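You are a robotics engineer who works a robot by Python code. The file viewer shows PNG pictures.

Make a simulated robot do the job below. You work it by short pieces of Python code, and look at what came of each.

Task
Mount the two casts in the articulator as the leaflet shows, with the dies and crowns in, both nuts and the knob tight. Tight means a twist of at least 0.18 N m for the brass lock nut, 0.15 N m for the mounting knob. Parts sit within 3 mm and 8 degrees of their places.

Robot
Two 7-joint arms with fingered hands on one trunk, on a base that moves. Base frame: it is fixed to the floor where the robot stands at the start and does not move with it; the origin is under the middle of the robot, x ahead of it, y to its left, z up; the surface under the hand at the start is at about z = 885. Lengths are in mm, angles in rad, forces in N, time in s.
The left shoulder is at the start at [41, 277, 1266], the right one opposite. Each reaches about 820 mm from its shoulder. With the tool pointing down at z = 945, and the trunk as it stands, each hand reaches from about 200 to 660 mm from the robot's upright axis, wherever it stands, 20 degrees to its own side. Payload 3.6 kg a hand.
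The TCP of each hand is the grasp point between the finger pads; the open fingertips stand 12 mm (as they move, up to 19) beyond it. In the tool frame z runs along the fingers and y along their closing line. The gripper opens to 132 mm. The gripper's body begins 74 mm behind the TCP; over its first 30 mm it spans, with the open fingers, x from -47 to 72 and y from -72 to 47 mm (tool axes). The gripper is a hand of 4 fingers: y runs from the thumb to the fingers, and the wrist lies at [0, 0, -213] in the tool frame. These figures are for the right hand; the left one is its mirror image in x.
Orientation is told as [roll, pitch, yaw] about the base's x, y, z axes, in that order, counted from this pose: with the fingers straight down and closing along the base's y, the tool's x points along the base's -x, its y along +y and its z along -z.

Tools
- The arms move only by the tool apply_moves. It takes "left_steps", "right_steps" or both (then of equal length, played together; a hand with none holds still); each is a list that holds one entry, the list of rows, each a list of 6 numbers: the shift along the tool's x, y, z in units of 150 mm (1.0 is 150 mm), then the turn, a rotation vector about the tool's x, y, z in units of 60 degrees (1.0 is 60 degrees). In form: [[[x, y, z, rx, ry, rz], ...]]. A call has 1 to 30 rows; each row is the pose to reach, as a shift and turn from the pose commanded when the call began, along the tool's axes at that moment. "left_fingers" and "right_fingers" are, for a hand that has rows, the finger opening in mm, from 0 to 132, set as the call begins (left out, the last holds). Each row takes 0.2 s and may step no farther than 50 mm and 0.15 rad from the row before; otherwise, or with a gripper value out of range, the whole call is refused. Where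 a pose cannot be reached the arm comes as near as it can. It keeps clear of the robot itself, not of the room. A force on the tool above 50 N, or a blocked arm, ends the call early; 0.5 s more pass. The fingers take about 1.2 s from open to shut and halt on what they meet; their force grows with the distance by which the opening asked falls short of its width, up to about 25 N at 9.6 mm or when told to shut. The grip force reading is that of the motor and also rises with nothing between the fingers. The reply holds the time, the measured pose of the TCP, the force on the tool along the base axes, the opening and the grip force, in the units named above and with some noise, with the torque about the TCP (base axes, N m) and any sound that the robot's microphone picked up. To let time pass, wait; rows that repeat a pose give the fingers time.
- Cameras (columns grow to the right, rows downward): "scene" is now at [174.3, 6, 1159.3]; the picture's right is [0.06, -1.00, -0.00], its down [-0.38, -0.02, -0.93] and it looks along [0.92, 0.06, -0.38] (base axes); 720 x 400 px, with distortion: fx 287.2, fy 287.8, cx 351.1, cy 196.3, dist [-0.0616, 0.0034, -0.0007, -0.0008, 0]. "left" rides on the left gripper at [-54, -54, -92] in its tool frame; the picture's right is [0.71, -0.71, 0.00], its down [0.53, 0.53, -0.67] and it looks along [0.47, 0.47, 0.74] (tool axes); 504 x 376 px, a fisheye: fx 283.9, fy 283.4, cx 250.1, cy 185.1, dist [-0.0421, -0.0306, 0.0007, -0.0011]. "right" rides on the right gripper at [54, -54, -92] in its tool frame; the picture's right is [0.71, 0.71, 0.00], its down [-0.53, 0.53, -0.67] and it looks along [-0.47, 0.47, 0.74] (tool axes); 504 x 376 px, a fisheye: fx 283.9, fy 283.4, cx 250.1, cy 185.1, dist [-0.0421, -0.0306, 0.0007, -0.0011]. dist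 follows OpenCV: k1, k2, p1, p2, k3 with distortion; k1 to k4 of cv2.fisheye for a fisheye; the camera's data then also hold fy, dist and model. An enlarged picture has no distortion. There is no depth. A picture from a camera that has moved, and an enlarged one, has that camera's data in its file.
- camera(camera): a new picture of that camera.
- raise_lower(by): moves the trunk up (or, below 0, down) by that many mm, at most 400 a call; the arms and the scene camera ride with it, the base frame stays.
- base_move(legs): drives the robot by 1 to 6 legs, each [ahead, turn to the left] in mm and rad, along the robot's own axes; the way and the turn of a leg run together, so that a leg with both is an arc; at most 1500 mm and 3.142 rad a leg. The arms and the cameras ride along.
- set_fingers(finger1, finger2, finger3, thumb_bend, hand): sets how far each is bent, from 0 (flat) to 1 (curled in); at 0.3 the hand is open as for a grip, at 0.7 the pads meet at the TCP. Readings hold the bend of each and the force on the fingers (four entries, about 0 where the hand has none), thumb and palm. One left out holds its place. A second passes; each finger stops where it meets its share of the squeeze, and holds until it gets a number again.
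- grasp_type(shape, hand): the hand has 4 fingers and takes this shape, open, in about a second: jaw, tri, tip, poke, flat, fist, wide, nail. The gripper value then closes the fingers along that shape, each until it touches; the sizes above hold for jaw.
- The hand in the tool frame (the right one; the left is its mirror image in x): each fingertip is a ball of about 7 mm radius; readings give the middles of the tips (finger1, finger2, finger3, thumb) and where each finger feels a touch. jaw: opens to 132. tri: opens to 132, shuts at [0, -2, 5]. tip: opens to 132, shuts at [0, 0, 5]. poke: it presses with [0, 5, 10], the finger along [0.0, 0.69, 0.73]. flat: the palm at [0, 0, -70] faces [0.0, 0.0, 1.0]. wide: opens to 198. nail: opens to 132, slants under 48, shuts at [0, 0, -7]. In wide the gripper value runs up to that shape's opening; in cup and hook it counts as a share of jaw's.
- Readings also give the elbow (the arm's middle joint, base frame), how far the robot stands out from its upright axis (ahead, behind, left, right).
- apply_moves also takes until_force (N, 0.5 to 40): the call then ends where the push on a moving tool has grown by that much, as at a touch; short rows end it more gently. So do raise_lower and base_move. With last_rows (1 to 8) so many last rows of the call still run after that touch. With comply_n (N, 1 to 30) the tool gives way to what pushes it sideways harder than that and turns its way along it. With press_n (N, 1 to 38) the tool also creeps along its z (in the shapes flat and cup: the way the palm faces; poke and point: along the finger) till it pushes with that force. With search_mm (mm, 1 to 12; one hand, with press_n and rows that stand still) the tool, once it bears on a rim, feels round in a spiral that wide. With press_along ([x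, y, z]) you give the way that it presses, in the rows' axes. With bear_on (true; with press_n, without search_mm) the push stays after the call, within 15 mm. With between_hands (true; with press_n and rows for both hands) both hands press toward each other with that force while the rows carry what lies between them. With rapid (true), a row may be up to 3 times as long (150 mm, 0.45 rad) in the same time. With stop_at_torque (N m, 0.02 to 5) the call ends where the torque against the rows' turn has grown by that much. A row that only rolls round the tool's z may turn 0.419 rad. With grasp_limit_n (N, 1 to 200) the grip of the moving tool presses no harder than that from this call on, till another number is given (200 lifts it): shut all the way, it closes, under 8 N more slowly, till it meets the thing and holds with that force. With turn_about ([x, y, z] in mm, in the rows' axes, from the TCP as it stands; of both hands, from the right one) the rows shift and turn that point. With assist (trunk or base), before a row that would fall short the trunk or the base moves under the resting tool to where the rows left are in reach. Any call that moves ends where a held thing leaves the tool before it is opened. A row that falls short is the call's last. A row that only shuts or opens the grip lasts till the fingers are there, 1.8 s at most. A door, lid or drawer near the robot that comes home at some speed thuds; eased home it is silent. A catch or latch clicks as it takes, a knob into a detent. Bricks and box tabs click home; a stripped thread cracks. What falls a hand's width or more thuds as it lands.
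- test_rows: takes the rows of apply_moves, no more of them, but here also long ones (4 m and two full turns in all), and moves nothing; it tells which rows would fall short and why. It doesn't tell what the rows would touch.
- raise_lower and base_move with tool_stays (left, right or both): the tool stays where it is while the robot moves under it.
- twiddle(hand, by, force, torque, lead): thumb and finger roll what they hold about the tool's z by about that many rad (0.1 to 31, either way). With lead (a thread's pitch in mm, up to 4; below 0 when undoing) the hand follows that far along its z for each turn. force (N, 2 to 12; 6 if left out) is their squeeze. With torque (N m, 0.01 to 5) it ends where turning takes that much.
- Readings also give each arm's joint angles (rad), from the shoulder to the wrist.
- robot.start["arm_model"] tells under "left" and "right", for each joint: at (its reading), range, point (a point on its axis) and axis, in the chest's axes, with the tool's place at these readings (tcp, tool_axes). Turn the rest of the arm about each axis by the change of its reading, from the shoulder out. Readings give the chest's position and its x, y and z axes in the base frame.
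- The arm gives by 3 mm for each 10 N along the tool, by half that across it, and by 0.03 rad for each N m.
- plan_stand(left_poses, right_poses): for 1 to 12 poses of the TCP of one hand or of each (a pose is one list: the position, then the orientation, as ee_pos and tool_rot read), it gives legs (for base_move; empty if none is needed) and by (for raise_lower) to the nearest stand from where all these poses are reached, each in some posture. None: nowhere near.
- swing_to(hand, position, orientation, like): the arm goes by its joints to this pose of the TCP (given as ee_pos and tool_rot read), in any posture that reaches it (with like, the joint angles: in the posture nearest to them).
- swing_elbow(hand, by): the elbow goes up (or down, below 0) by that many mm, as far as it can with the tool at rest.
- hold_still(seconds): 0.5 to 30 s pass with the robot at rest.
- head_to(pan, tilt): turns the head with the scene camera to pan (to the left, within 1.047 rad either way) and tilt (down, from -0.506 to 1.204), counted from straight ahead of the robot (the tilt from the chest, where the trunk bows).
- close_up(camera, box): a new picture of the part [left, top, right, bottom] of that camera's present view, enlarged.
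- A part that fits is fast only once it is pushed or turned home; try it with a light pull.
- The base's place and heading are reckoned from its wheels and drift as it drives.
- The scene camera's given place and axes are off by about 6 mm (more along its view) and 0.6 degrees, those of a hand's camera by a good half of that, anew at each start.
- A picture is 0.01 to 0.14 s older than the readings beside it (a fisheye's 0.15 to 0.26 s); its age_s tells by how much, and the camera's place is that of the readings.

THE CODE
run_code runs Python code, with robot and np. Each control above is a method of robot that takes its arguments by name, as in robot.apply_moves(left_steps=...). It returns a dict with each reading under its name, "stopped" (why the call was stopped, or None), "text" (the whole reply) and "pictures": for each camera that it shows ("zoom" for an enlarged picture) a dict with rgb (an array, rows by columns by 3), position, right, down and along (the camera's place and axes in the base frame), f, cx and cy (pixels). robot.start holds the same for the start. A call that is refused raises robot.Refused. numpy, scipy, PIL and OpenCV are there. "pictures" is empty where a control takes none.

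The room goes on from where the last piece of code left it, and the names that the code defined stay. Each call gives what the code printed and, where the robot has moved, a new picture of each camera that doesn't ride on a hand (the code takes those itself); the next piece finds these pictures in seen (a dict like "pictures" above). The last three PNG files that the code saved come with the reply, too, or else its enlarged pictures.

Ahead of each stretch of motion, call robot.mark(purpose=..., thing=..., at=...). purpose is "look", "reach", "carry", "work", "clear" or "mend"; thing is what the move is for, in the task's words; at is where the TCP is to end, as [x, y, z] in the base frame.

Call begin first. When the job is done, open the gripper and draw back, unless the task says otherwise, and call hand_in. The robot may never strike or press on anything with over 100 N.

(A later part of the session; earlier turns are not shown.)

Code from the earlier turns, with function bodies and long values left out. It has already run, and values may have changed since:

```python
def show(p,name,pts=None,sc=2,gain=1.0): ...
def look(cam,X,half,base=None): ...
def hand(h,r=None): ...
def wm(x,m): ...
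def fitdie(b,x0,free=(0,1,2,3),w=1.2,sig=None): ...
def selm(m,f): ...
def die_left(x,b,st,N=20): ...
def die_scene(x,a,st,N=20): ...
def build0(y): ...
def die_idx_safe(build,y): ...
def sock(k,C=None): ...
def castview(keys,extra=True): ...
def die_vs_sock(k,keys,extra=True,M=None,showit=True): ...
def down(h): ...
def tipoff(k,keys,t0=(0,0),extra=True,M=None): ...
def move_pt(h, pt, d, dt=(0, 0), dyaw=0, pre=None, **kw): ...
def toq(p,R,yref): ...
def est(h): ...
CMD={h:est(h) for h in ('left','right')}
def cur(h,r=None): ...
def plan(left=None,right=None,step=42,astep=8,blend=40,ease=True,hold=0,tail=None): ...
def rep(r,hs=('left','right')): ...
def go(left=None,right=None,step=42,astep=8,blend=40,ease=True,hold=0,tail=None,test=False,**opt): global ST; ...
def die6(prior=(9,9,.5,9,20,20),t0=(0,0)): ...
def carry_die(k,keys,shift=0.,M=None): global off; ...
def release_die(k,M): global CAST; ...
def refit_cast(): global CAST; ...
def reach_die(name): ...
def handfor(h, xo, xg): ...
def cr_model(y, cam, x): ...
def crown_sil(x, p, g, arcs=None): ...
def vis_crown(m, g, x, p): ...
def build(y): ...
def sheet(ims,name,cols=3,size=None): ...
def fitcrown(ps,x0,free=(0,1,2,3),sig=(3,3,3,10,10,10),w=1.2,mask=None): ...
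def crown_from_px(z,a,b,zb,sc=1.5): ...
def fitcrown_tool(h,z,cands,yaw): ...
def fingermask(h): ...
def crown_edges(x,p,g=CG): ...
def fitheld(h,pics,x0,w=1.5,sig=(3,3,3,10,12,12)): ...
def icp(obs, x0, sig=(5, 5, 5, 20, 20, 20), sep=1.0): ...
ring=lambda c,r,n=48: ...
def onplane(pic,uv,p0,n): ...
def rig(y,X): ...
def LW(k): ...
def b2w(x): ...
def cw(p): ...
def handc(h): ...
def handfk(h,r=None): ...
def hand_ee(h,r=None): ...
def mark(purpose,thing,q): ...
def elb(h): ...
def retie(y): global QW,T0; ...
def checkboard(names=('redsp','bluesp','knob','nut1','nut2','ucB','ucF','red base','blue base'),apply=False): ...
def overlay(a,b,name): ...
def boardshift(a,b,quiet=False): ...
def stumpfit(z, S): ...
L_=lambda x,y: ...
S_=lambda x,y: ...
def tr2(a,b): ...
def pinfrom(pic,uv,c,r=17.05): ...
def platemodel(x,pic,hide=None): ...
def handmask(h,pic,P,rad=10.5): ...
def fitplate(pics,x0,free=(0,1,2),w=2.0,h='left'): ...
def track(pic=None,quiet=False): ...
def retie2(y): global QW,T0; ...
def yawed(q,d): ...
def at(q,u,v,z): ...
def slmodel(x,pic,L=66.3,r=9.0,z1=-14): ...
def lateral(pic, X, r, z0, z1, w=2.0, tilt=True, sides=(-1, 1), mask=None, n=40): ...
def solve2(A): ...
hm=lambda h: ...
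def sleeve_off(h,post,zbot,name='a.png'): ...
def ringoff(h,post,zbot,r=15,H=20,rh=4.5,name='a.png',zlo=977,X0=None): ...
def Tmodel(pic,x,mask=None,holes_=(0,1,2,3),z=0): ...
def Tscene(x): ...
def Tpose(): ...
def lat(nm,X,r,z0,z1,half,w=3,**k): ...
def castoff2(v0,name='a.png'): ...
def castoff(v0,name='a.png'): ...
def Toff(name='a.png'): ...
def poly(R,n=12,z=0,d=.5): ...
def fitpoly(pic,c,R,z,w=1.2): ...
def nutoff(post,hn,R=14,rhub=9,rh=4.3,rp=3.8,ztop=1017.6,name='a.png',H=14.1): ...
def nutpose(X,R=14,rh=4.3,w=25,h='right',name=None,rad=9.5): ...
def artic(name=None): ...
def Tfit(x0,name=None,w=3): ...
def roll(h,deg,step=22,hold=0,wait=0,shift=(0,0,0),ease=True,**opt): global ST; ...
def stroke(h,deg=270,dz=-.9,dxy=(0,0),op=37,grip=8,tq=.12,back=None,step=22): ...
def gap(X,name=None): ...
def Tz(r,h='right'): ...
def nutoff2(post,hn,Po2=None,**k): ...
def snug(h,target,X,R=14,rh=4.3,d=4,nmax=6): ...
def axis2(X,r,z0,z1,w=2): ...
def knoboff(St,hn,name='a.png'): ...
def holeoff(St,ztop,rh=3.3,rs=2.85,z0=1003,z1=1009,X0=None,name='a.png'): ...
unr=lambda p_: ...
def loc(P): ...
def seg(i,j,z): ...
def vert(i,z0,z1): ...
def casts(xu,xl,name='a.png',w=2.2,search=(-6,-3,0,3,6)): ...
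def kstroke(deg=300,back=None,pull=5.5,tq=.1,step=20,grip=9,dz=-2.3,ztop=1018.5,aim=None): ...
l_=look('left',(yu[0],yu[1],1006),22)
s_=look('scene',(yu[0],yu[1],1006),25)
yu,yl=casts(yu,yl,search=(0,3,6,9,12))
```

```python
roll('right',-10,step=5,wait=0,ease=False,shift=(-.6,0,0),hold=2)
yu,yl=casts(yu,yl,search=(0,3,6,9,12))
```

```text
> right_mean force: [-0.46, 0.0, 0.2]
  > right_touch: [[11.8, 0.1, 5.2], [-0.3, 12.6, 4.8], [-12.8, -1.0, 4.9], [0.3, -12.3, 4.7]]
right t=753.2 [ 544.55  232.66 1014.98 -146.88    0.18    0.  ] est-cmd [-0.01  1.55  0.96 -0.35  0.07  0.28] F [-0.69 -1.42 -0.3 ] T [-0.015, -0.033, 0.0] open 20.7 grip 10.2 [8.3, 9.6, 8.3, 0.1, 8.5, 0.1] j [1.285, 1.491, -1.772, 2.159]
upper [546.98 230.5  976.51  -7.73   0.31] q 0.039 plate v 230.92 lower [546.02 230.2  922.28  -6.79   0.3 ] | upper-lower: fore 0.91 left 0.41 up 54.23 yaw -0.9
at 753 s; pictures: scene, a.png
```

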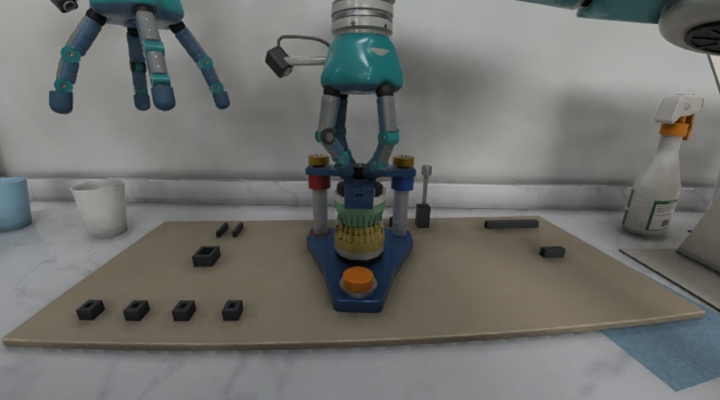

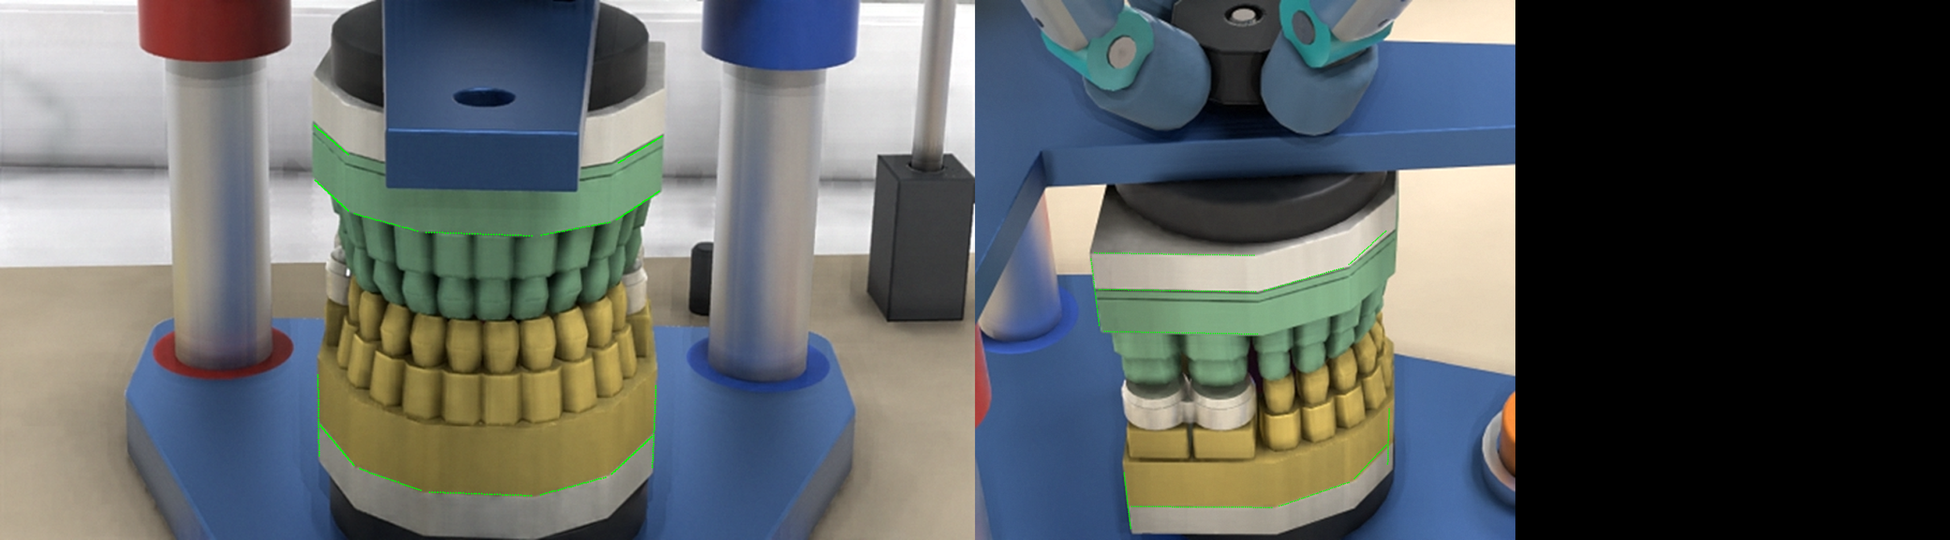

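```python
roll('right',-3.5,step=5,wait=0,ease=False,shift=(0,-.5,0),hold=1)
mark('work','mounting knob',(545,230.5,1016))
roll('right',-255,wait=2,right_fingers=35,hold=1,shift=(0,0,.8));print(elb('right'))
p=hand('right')[0];x,zb=nutpose((yu[0],yu[1],1015.6),R=13,rh=3.3)
yu,yl=casts(yu,yl,search=(0,2,4,6))
l_=look('left',(yu[0],yu[1],1000),26);s_=look('scene',(yu[0],yu[1],1003),25)
sheet([show(s_,None,sc=2,gain=2),show(l_,None,sc=2,gain=1.8)[::-1,::-1]],'b.png',cols=2,size=800)
```

```text
> right_touch: [[11.6, 0.8, 3.6], [-1.1, 13.9, 4.8], [-13.3, -1.3, 4.0], [1.4, -12.5, 5.2]]
right t=754.1 [ 544.47  231.15 1014.76 -143.06    0.18   -0.16] est-cmd [-0.09  0.54  0.73 -0.03  0.07  0.12] F [-0.24  0.27  0.6 ] T [0.018, 0.013, -0.01] open 20.8 grip 10.5 [8.0, 9.7, 8.3, 0.0, 8.5, 0.0] j [1.29, 1.489, -1.772, 2.094]
right t=758.4 [ 543.1   230.23 1016.54  111.9    -0.2     0.05] est-cmd [-1.45 -0.38  1.72 -0.07 -0.31  0.33] F [0.3  0.65 0.2 ] T [0.023, -0.017, 0.02] open 34.5 grip 0.1 [0.0, 0.0, 0.0, 0.1, 0.0, 0.1] j [1.295, 1.539, -1.733, -2.351]
[ 404.71  -22.35 1186.1 ]
nut [ 543.04  231.65 1012.52   27.86] med 0.061 nut-TCP [-0.06  1.43 -4.03]
upper [546.78 229.81 976.41  -5.56   0.31] q 0.031 plate v 227.85 lower [546.17 230.11 922.18  -7.08   0.31] | upper-lower: fore 0.64 left -0.22 up 54.23 yaw 1.5
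at 758 s; pictures: scene, a.png, b.png
```

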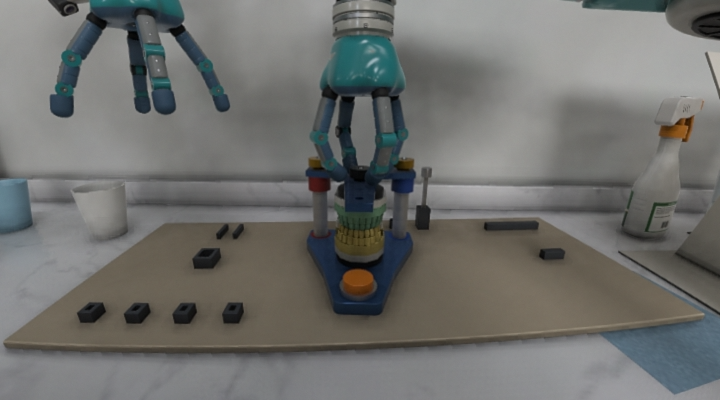

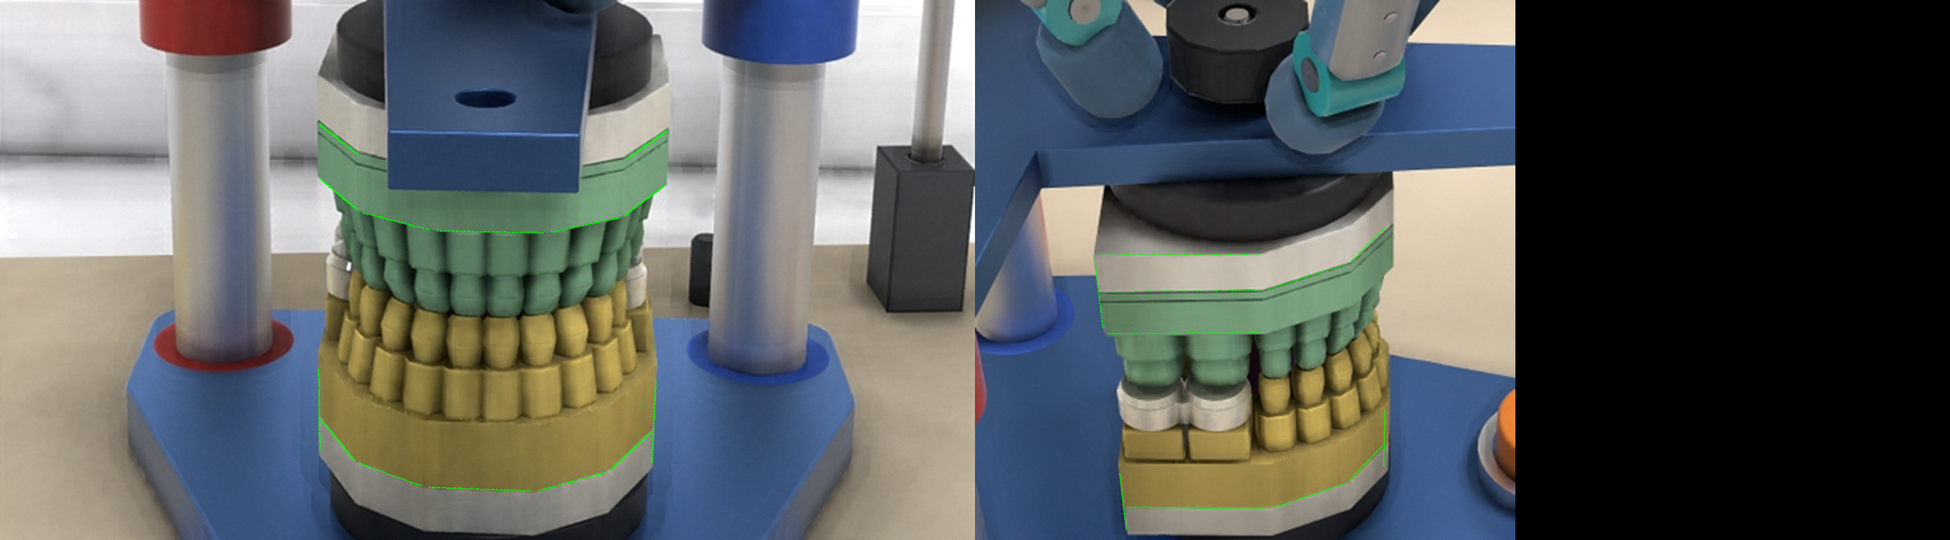

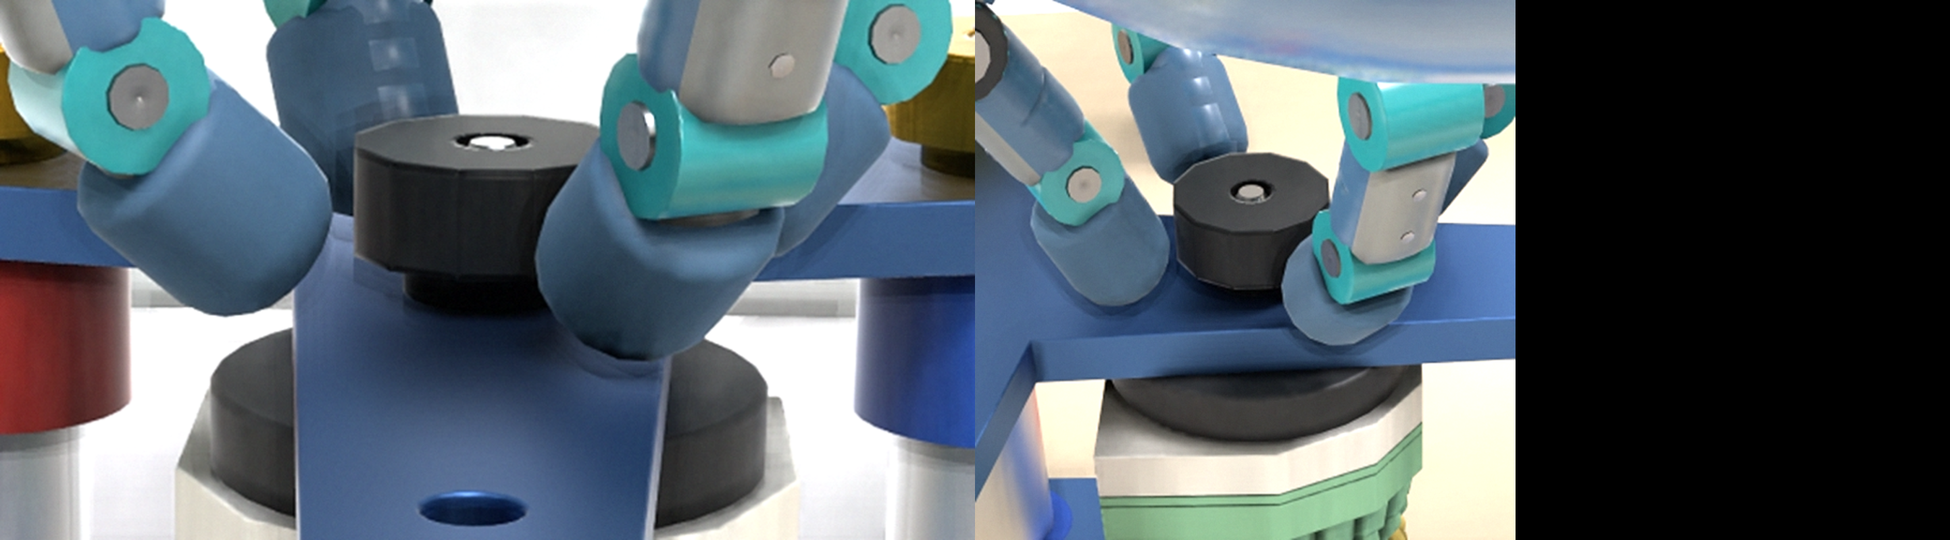

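```python
roll('right',0.01,wait=3,ease=False,shift=(1.3,.2,0),right_fingers=0,grasp_limit_n=12)
r=roll('right',110,step=9,wait=6,hold=1,press_n=6.5,press_along=[0,0,-1],stop_at_torque=.09)
yu,yl=casts(yu,yl,search=(-9,-6,-3,0,3))
```

```text
> right_touch: [[12.0, -0.8, 4.3], [1.3, 14.5, 4.7], [-12.6, 0.8, 3.8], [-1.2, -12.3, 5.5]]
right t=759.6 [ 545.41  229.96 1017.64  111.7    -0.13    0.03] est-cmd [-0.45 -0.85  2.82 -0.26 -0.25  0.31] F [-0.98 -0.86 -0.3 ] T [-0.023, 0.017, -0.02] open 20.5 grip 11.4 [9.0, 9.5, 8.5, 0.0, 10.4, 0.0] j [1.279, 1.539, -1.733, -2.358]
STOPPED: stopped in row 16 (right hand): the torque grew by the amount asked; the commanded pose is now the measured one
  > right_touch: [[12.4, -1.1, 4.4], [1.1, 13.4, 4.9], [-11.7, 1.1, 3.9], [-1.3, -11.2, 5.2]]
right t=763.5 [ 545.77  229.18 1017.82   39.69   -0.18    0.06] est-cmd [-0.09 -1.63  3.    7.69 -0.29  0.34] F [-2.18  0.37 -2.2 ] T [-0.02, -0.003, -0.02] open 20.2 grip 11.8 [10.2, 11.0, 9.0, 0.0, 10.5, 0.1] j [1.279, 1.499, -1.766, -1.103]
upper [547.15 230.07 976.6   -0.62   0.98] q 0.039 plate v 229.51 lower [545.84 230.16 922.56  -7.24   0.78] | upper-lower: fore 1.32 left 0.07 up 54.04 yaw 6.6
at 764 s; pictures: scene, a.png
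```

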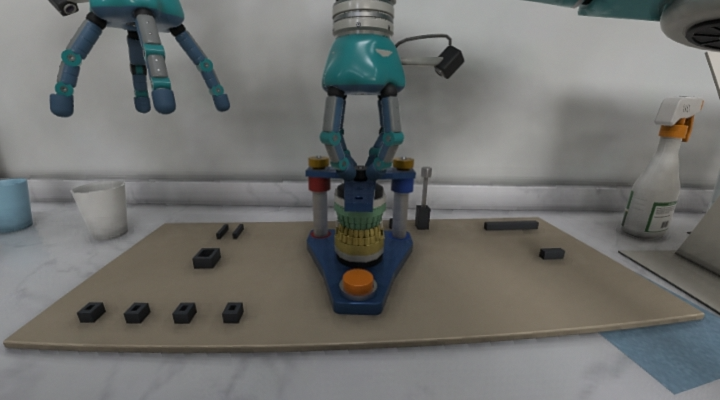

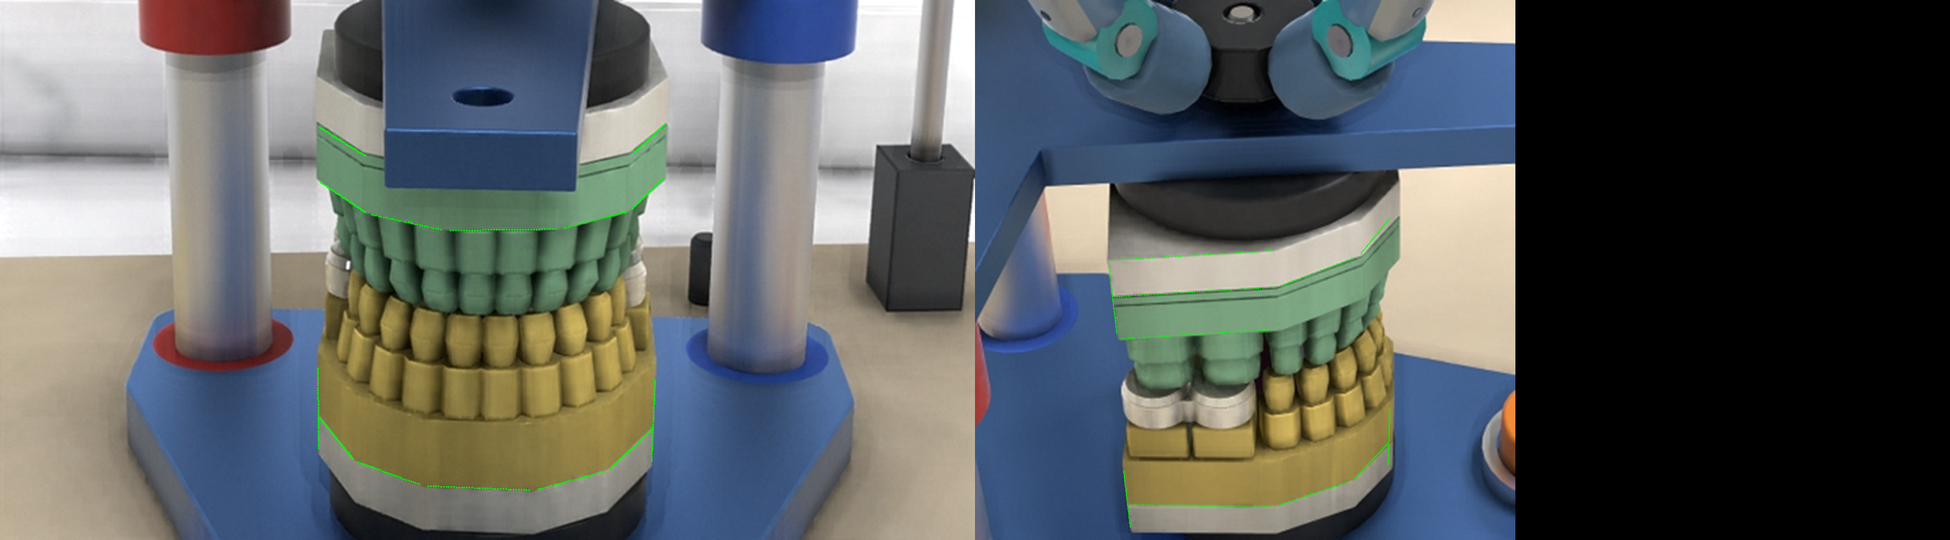

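```python
CMD['right']=est('right')
r=roll('right',10,step=5,wait=1,ease=False,shift=(-.8,.2,-.8),hold=2)
yu,yl=casts(yu,yl,search=(-9,-6,-3,0))
```

```text
> right_mean force: [-0.17, -0.37, 0.31]
  > right_touch: [[11.4, -0.3, 4.1], [0.0, 13.2, 4.1], [-11.7, 0.5, 3.6], [-0.3, -11.7, 5.4]]
right t=764.9 [ 544.71  229.84 1017.72   29.82   -0.16    0.06] est-cmd [-0.26  0.46  0.7   0.12  0.02  0.  ] F [-0.24 -1.05 -0.2 ] T [0.0, 0.0, 0.16] open 20.2 grip 12.6 [9.3, 11.1, 8.8, 0.1, 11.8, 0.1] j [1.281, 1.494, -1.772, -0.929]
upper [546.94 230.13 976.47  -0.89   1.12] q 0.039 plate v 229.71 lower [545.87 230.28 922.35  -7.02   1.12] | upper-lower: fore 1.09 left -0.02 up 54.12 yaw 6.1
at 765 s; pictures: scene, a.png
```

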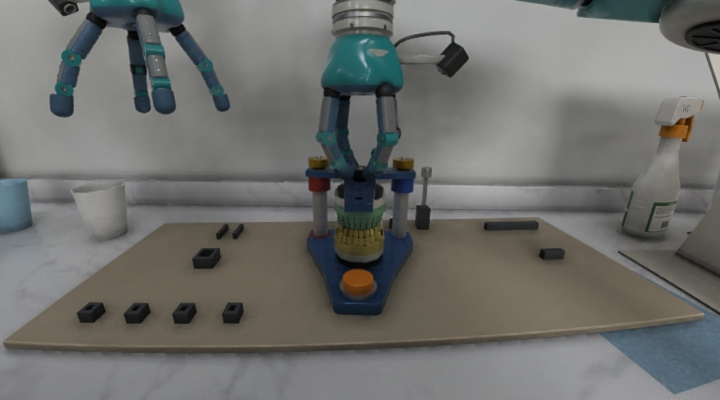

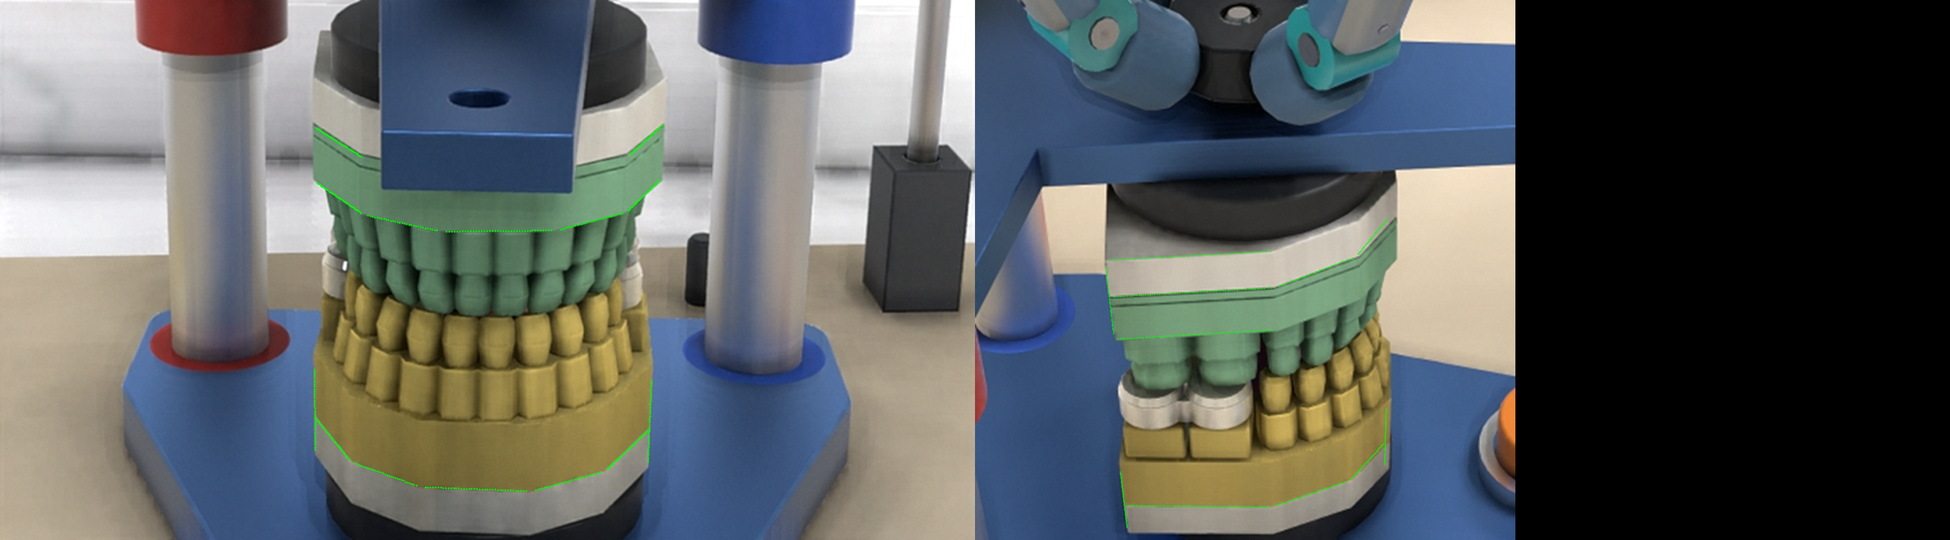

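```python
mark('mend','upper cast',(545,230,1017.5))
r=roll('right',-72,step=18,hold=2)
yu,yl=casts(yu,yl,search=(-3,0,3,6))
```

```text
> right_mean force: [-0.33, 0.21, 0.74]
  > right_touch: [[11.8, -0.1, 5.2], [1.3, 12.3, 5.3], [-12.4, 1.2, 4.4], [-1.5, -12.1, 6.5]]
right t=766.5 [ 544.38  229.76 1018.19  101.58   -0.17   -0.14] est-cmd [-0.59  0.38  1.17 -0.12  0.01 -0.2 ] F [ 0.59 -0.52  0.9 ] T [0.02, 0.003, -0.01] open 19.1 grip 8.7 [6.9, 8.0, 6.6, 0.0, 8.7, 0.0] j [1.283, 1.522, -1.751, -2.178]
upper [546.79 230.48 976.45   3.96   1.39] q 0.042 plate v 229.88 lower [545.74 230.26 922.47  -6.8    1.39] | upper-lower: fore 1.02 left 0.34 up 53.98 yaw 10.8
at 767 s; pictures: scene, a.png
```

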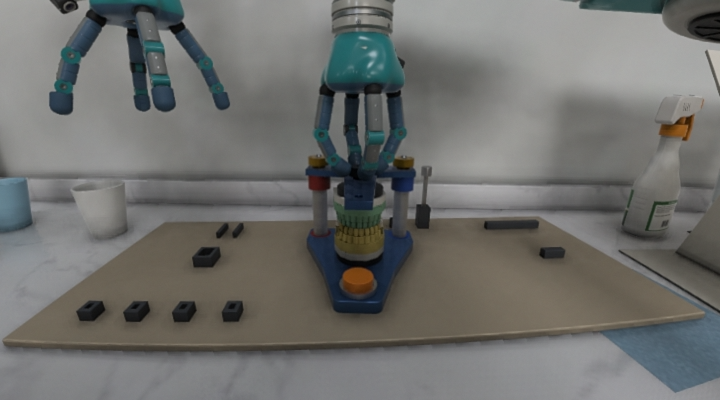

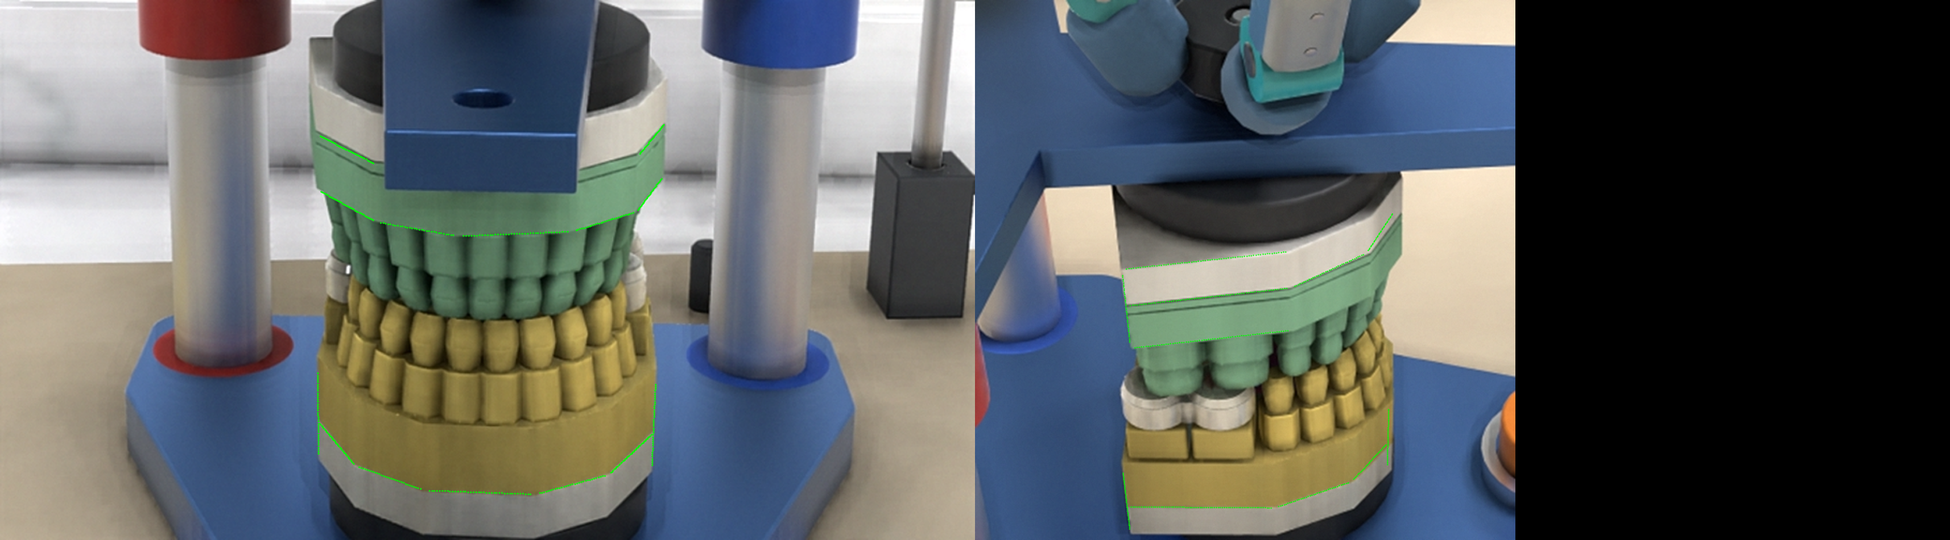

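```python
r=roll('right',11,step=5.5,ease=False,hold=2,shift=(-.5,0,0))
yu,yl=casts(yu,yl,search=(-12,-9,-6,-3,0))
```

```text
> right_mean force: [-0.04, -0.46, 0.19]
  > right_touch: [[11.7, 0.4, 4.9], [0.4, 13.8, 5.1], [-12.3, 0.1, 4.1], [-0.1, -11.8, 5.2]]
right t=767.4 [ 543.26  230.06 1017.84   90.71   -0.2    -0.02] est-cmd [-1.21  0.68  0.82  0.01 -0.02 -0.08] F [-0.88 -0.85 -0.6 ] T [0.002, -0.01, 0.04] open 19.1 grip 8.7 [7.0, 8.0, 6.1, 0.0, 8.1, 0.0] j [1.286, 1.517, -1.758, -1.986]
upper [545.55 229.72 976.7   -1.73   1.32] q 0.039 plate v 228.86 lower [545.36 230.24 922.69  -6.79   1.13] | upper-lower: fore 0.25 left -0.49 up 54.01 yaw 5.1
at 767 s; pictures: scene, a.png
```

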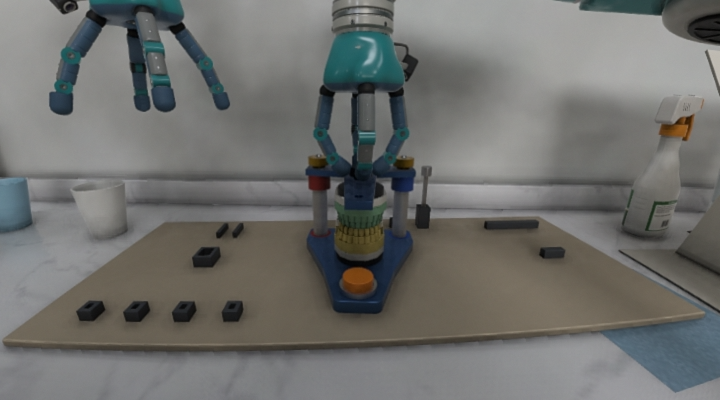

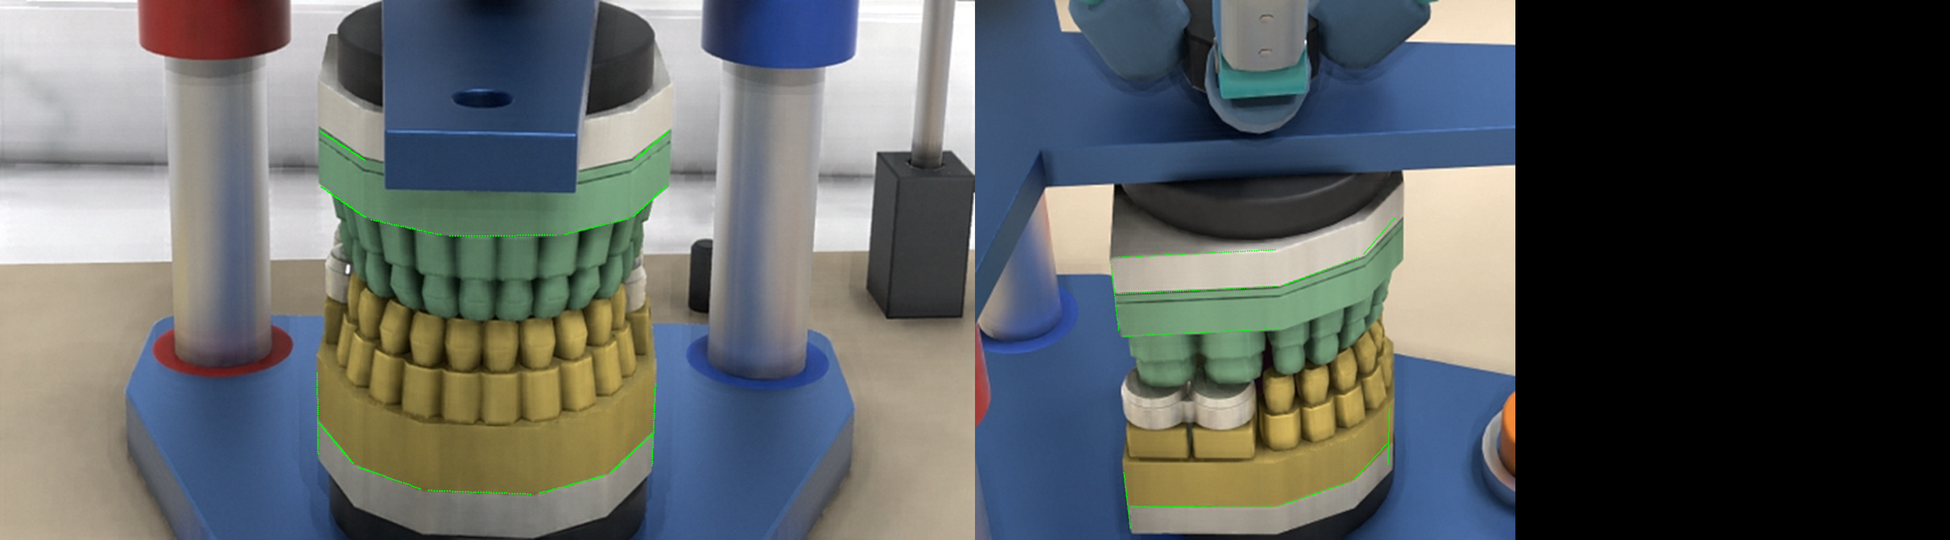

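```python
r=roll('right',4.5,step=4.5,ease=False,hold=2,shift=(0,.3,0))
yu,yl=casts(yu,yl,search=(-6,-4,-2,0))
```

```text
> right_mean force: [-0.84, -1.19, -0.08]
  > right_touch: [[11.4, 0.5, 4.8], [0.1, 12.9, 4.9], [-12.1, 0.1, 4.2], [-0.2, -12.7, 5.2]]
right t=768.1 [ 543.67  229.81 1017.9    85.99   -0.22    0.05] est-cmd [-0.8   0.13  0.89 -0.2  -0.04 -0.01] F [-0.03 -2.43 -0.3 ] T [0.014, -0.028, 0.01] open 19.7 grip 8.5 [7.3, 7.8, 5.6, 0.0, 8.3, 0.0] j [1.281, 1.515, -1.761, -1.906]
upper [545.64 230.05 976.74  -2.57   1.37] q 0.038 plate v 231.84 lower [545.42 230.33 922.68  -6.81   1.2 ] | upper-lower: fore 0.25 left -0.25 up 54.06 yaw 4.2
at 768 s; pictures: scene, a.png
```

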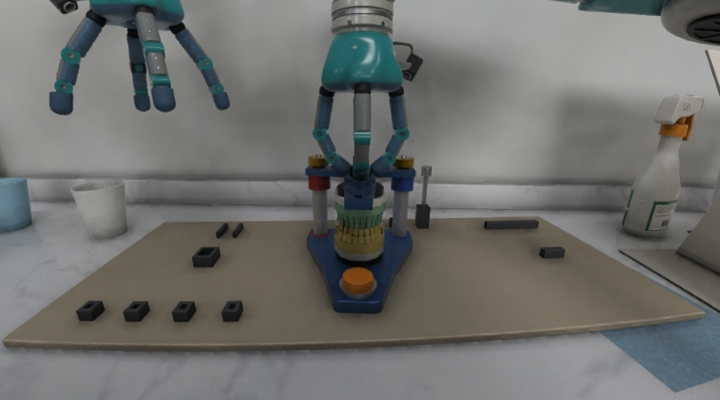

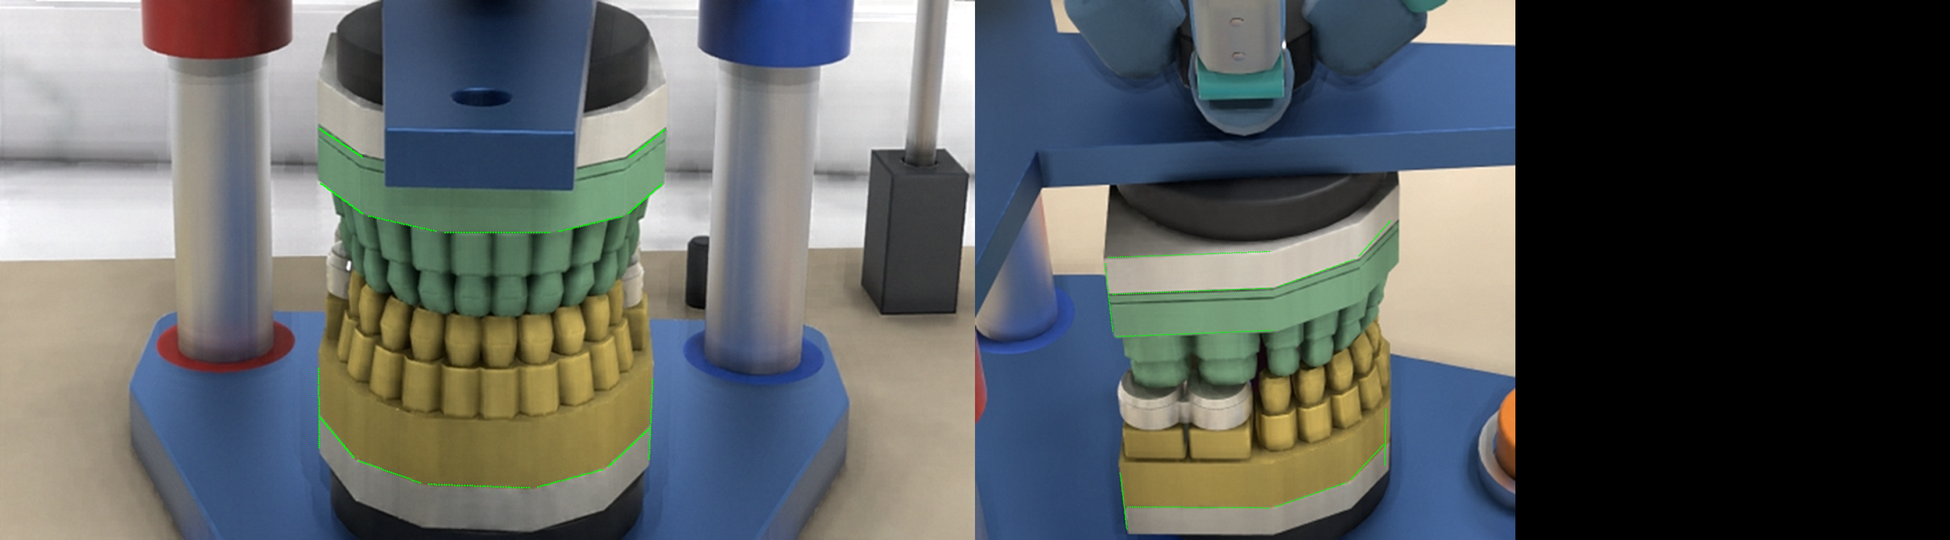

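```python
r=roll('right',6,step=6,ease=False,hold=2,shift=(-.1,-.4,0))
yu,yl=casts(yu,yl,search=(-6,-4,-2,0))
```

```text
> right_mean force: [0.14, 0.05, 0.28]
  > right_touch: [[12.1, -0.3, 4.2], [0.0, 12.6, 5.1], [-12.1, 0.1, 3.4], [-0.4, -12.0, 4.7]]
right t=768.8 [ 544.11  230.07 1018.08   80.23   -0.12   -0.02] est-cmd [-0.26  0.79  1.06  0.03  0.06 -0.07] F [-0.44  0.23 -0.3 ] T [-0.018, -0.013, 0.02] open 19.7 grip 8.2 [6.9, 7.9, 6.3, 0.0, 8.4, 0.0] j [1.283, 1.511, -1.761, -1.805]
upper [545.47 229.97 976.72  -3.31   1.33] q 0.029 plate v 228.63 lower [545.06 230.22 922.8   -7.54   0.87] | upper-lower: fore 0.45 left -0.19 up 53.92 yaw 4.2
at 769 s; pictures: scene, a.png
```

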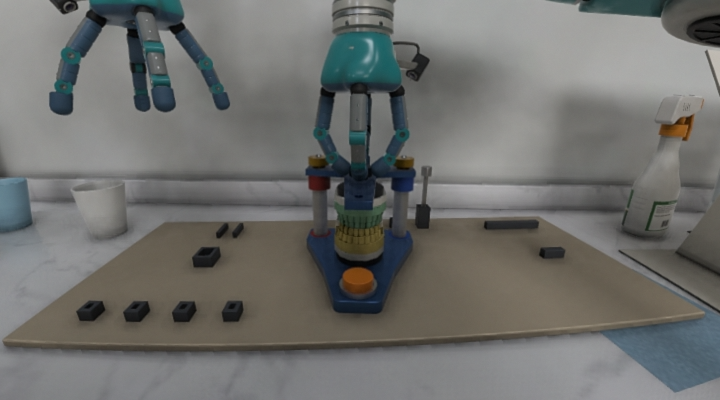

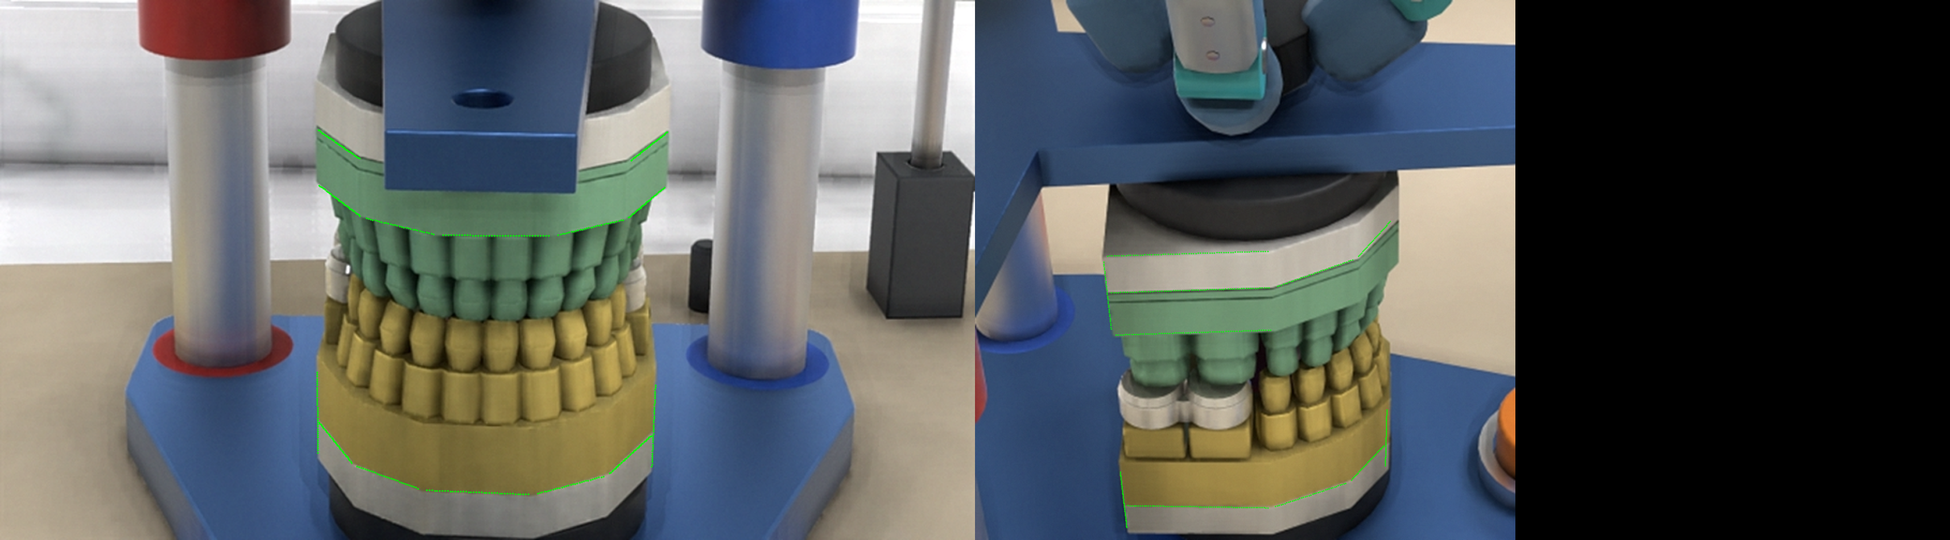

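```python
mark('work','mounting knob',(544.5,230,1017.8))
r=roll('right',52,step=7,wait=1,hold=2,right_fingers=0,grasp_limit_n=13,stop_at_torque=.22)
yu,yl=casts(yu,yl,search=(-4,-2,0,2))
x,zb=nutpose((yu[0],yu[1],1015.6),R=13,rh=3.3)
```

```text
> right_mean force: [0.03, -1.81, 0.19]
  > right_touch: [[12.8, -0.3, 3.9], [0.3, 13.9, 5.6], [-12.4, -0.3, 4.0], [-0.7, -12.1, 5.7]]
right t=771.7 [ 543.54  230.01 1017.14   28.39   -0.34   -0.08] est-cmd [-0.83  0.73  0.13  0.19 -0.16 -0.14] F [ 0.19 -1.89  0.2 ] T [0.017, 0.023, 0.1] open 20.2 grip 13.4 [10.7, 11.3, 9.9, 0.1, 13.2, 0.1] j [1.286, 1.491, -1.772, -0.899]
upper [546.35 230.   976.5   -2.92   0.43] q 0.036 plate v 229.57 lower [545.91 230.22 922.43  -6.91   0.35] | upper-lower: fore 0.47 left -0.16 up 54.07 yaw 4.0
nut [ 543.31  230.2  1015.71   15.81] med 0.027 nut-TCP [-0.23  0.2  -1.43]
at 772 s; pictures: scene, a.png
```

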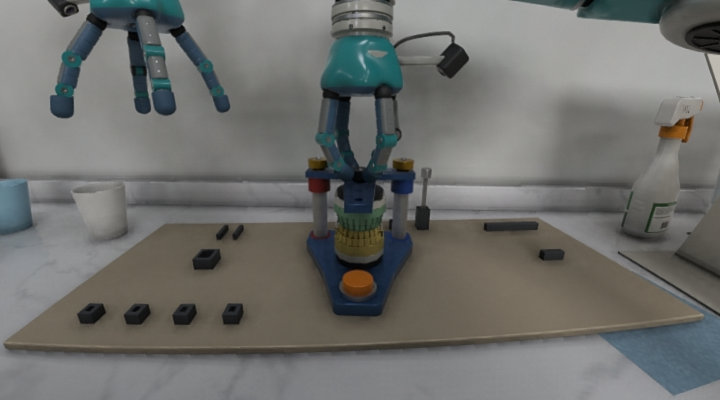

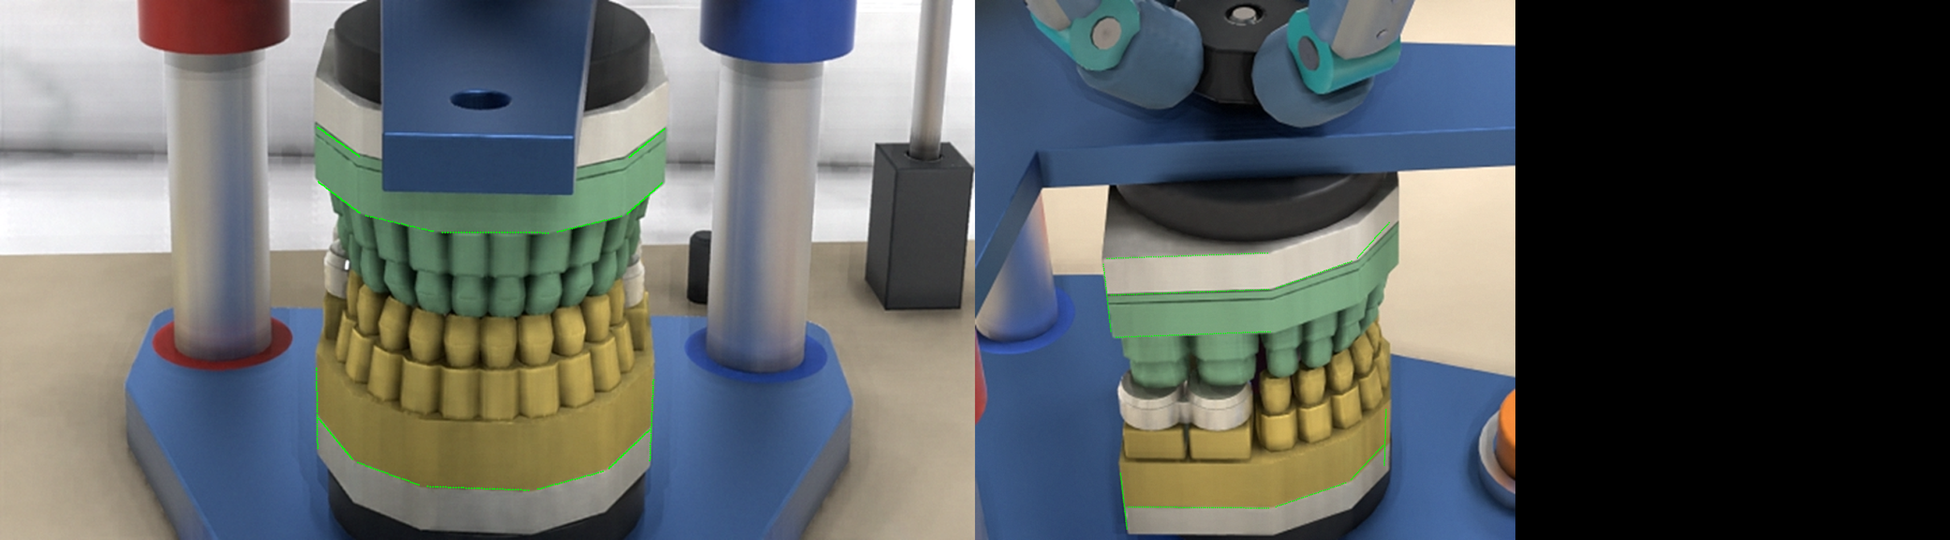

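```python
r=roll('right',14,step=3.5,ease=False,hold=2,shift=(0,-.3,0),stop_at_torque=.16)
x,zb=nutpose((x[0],x[1],1015.6),R=13,rh=3.3)
yu,yl=casts(yu,yl,search=(-2,0,2))
```

```text
> right_mean force: [-0.18, -0.19, -0.15]
  > right_touch: [[11.8, 0.2, 4.2], [-0.5, 12.6, 4.9], [-11.5, -0.3, 4.4], [-0.1, -11.2, 4.5]]
right t=773.4 [ 543.52  229.71 1017.16   14.29   -0.4    -0.24] est-cmd [-0.85  0.73  0.15  0.09 -0.22 -0.3 ] F [ 0.35  0.36 -0.1 ] T [-0.017, -0.023, 0.18] open 20.1 grip 12.9 [11.1, 11.9, 10.2, 0.0, 12.3, 0.0] j [1.292, 1.48, -1.778, -0.649]
nut [ 543.48  230.14 1015.53    8.01] med 0.026 nut-TCP [-0.03  0.43 -1.63]
upper [546.39 230.04 976.46  -2.97   0.5 ] q 0.040 plate v 231.77 lower [545.9  230.26 922.38  -7.     0.39] | upper-lower: fore 0.52 left -0.16 up 54.08 yaw 4.0
at 774 s; pictures: scene, a.png
```

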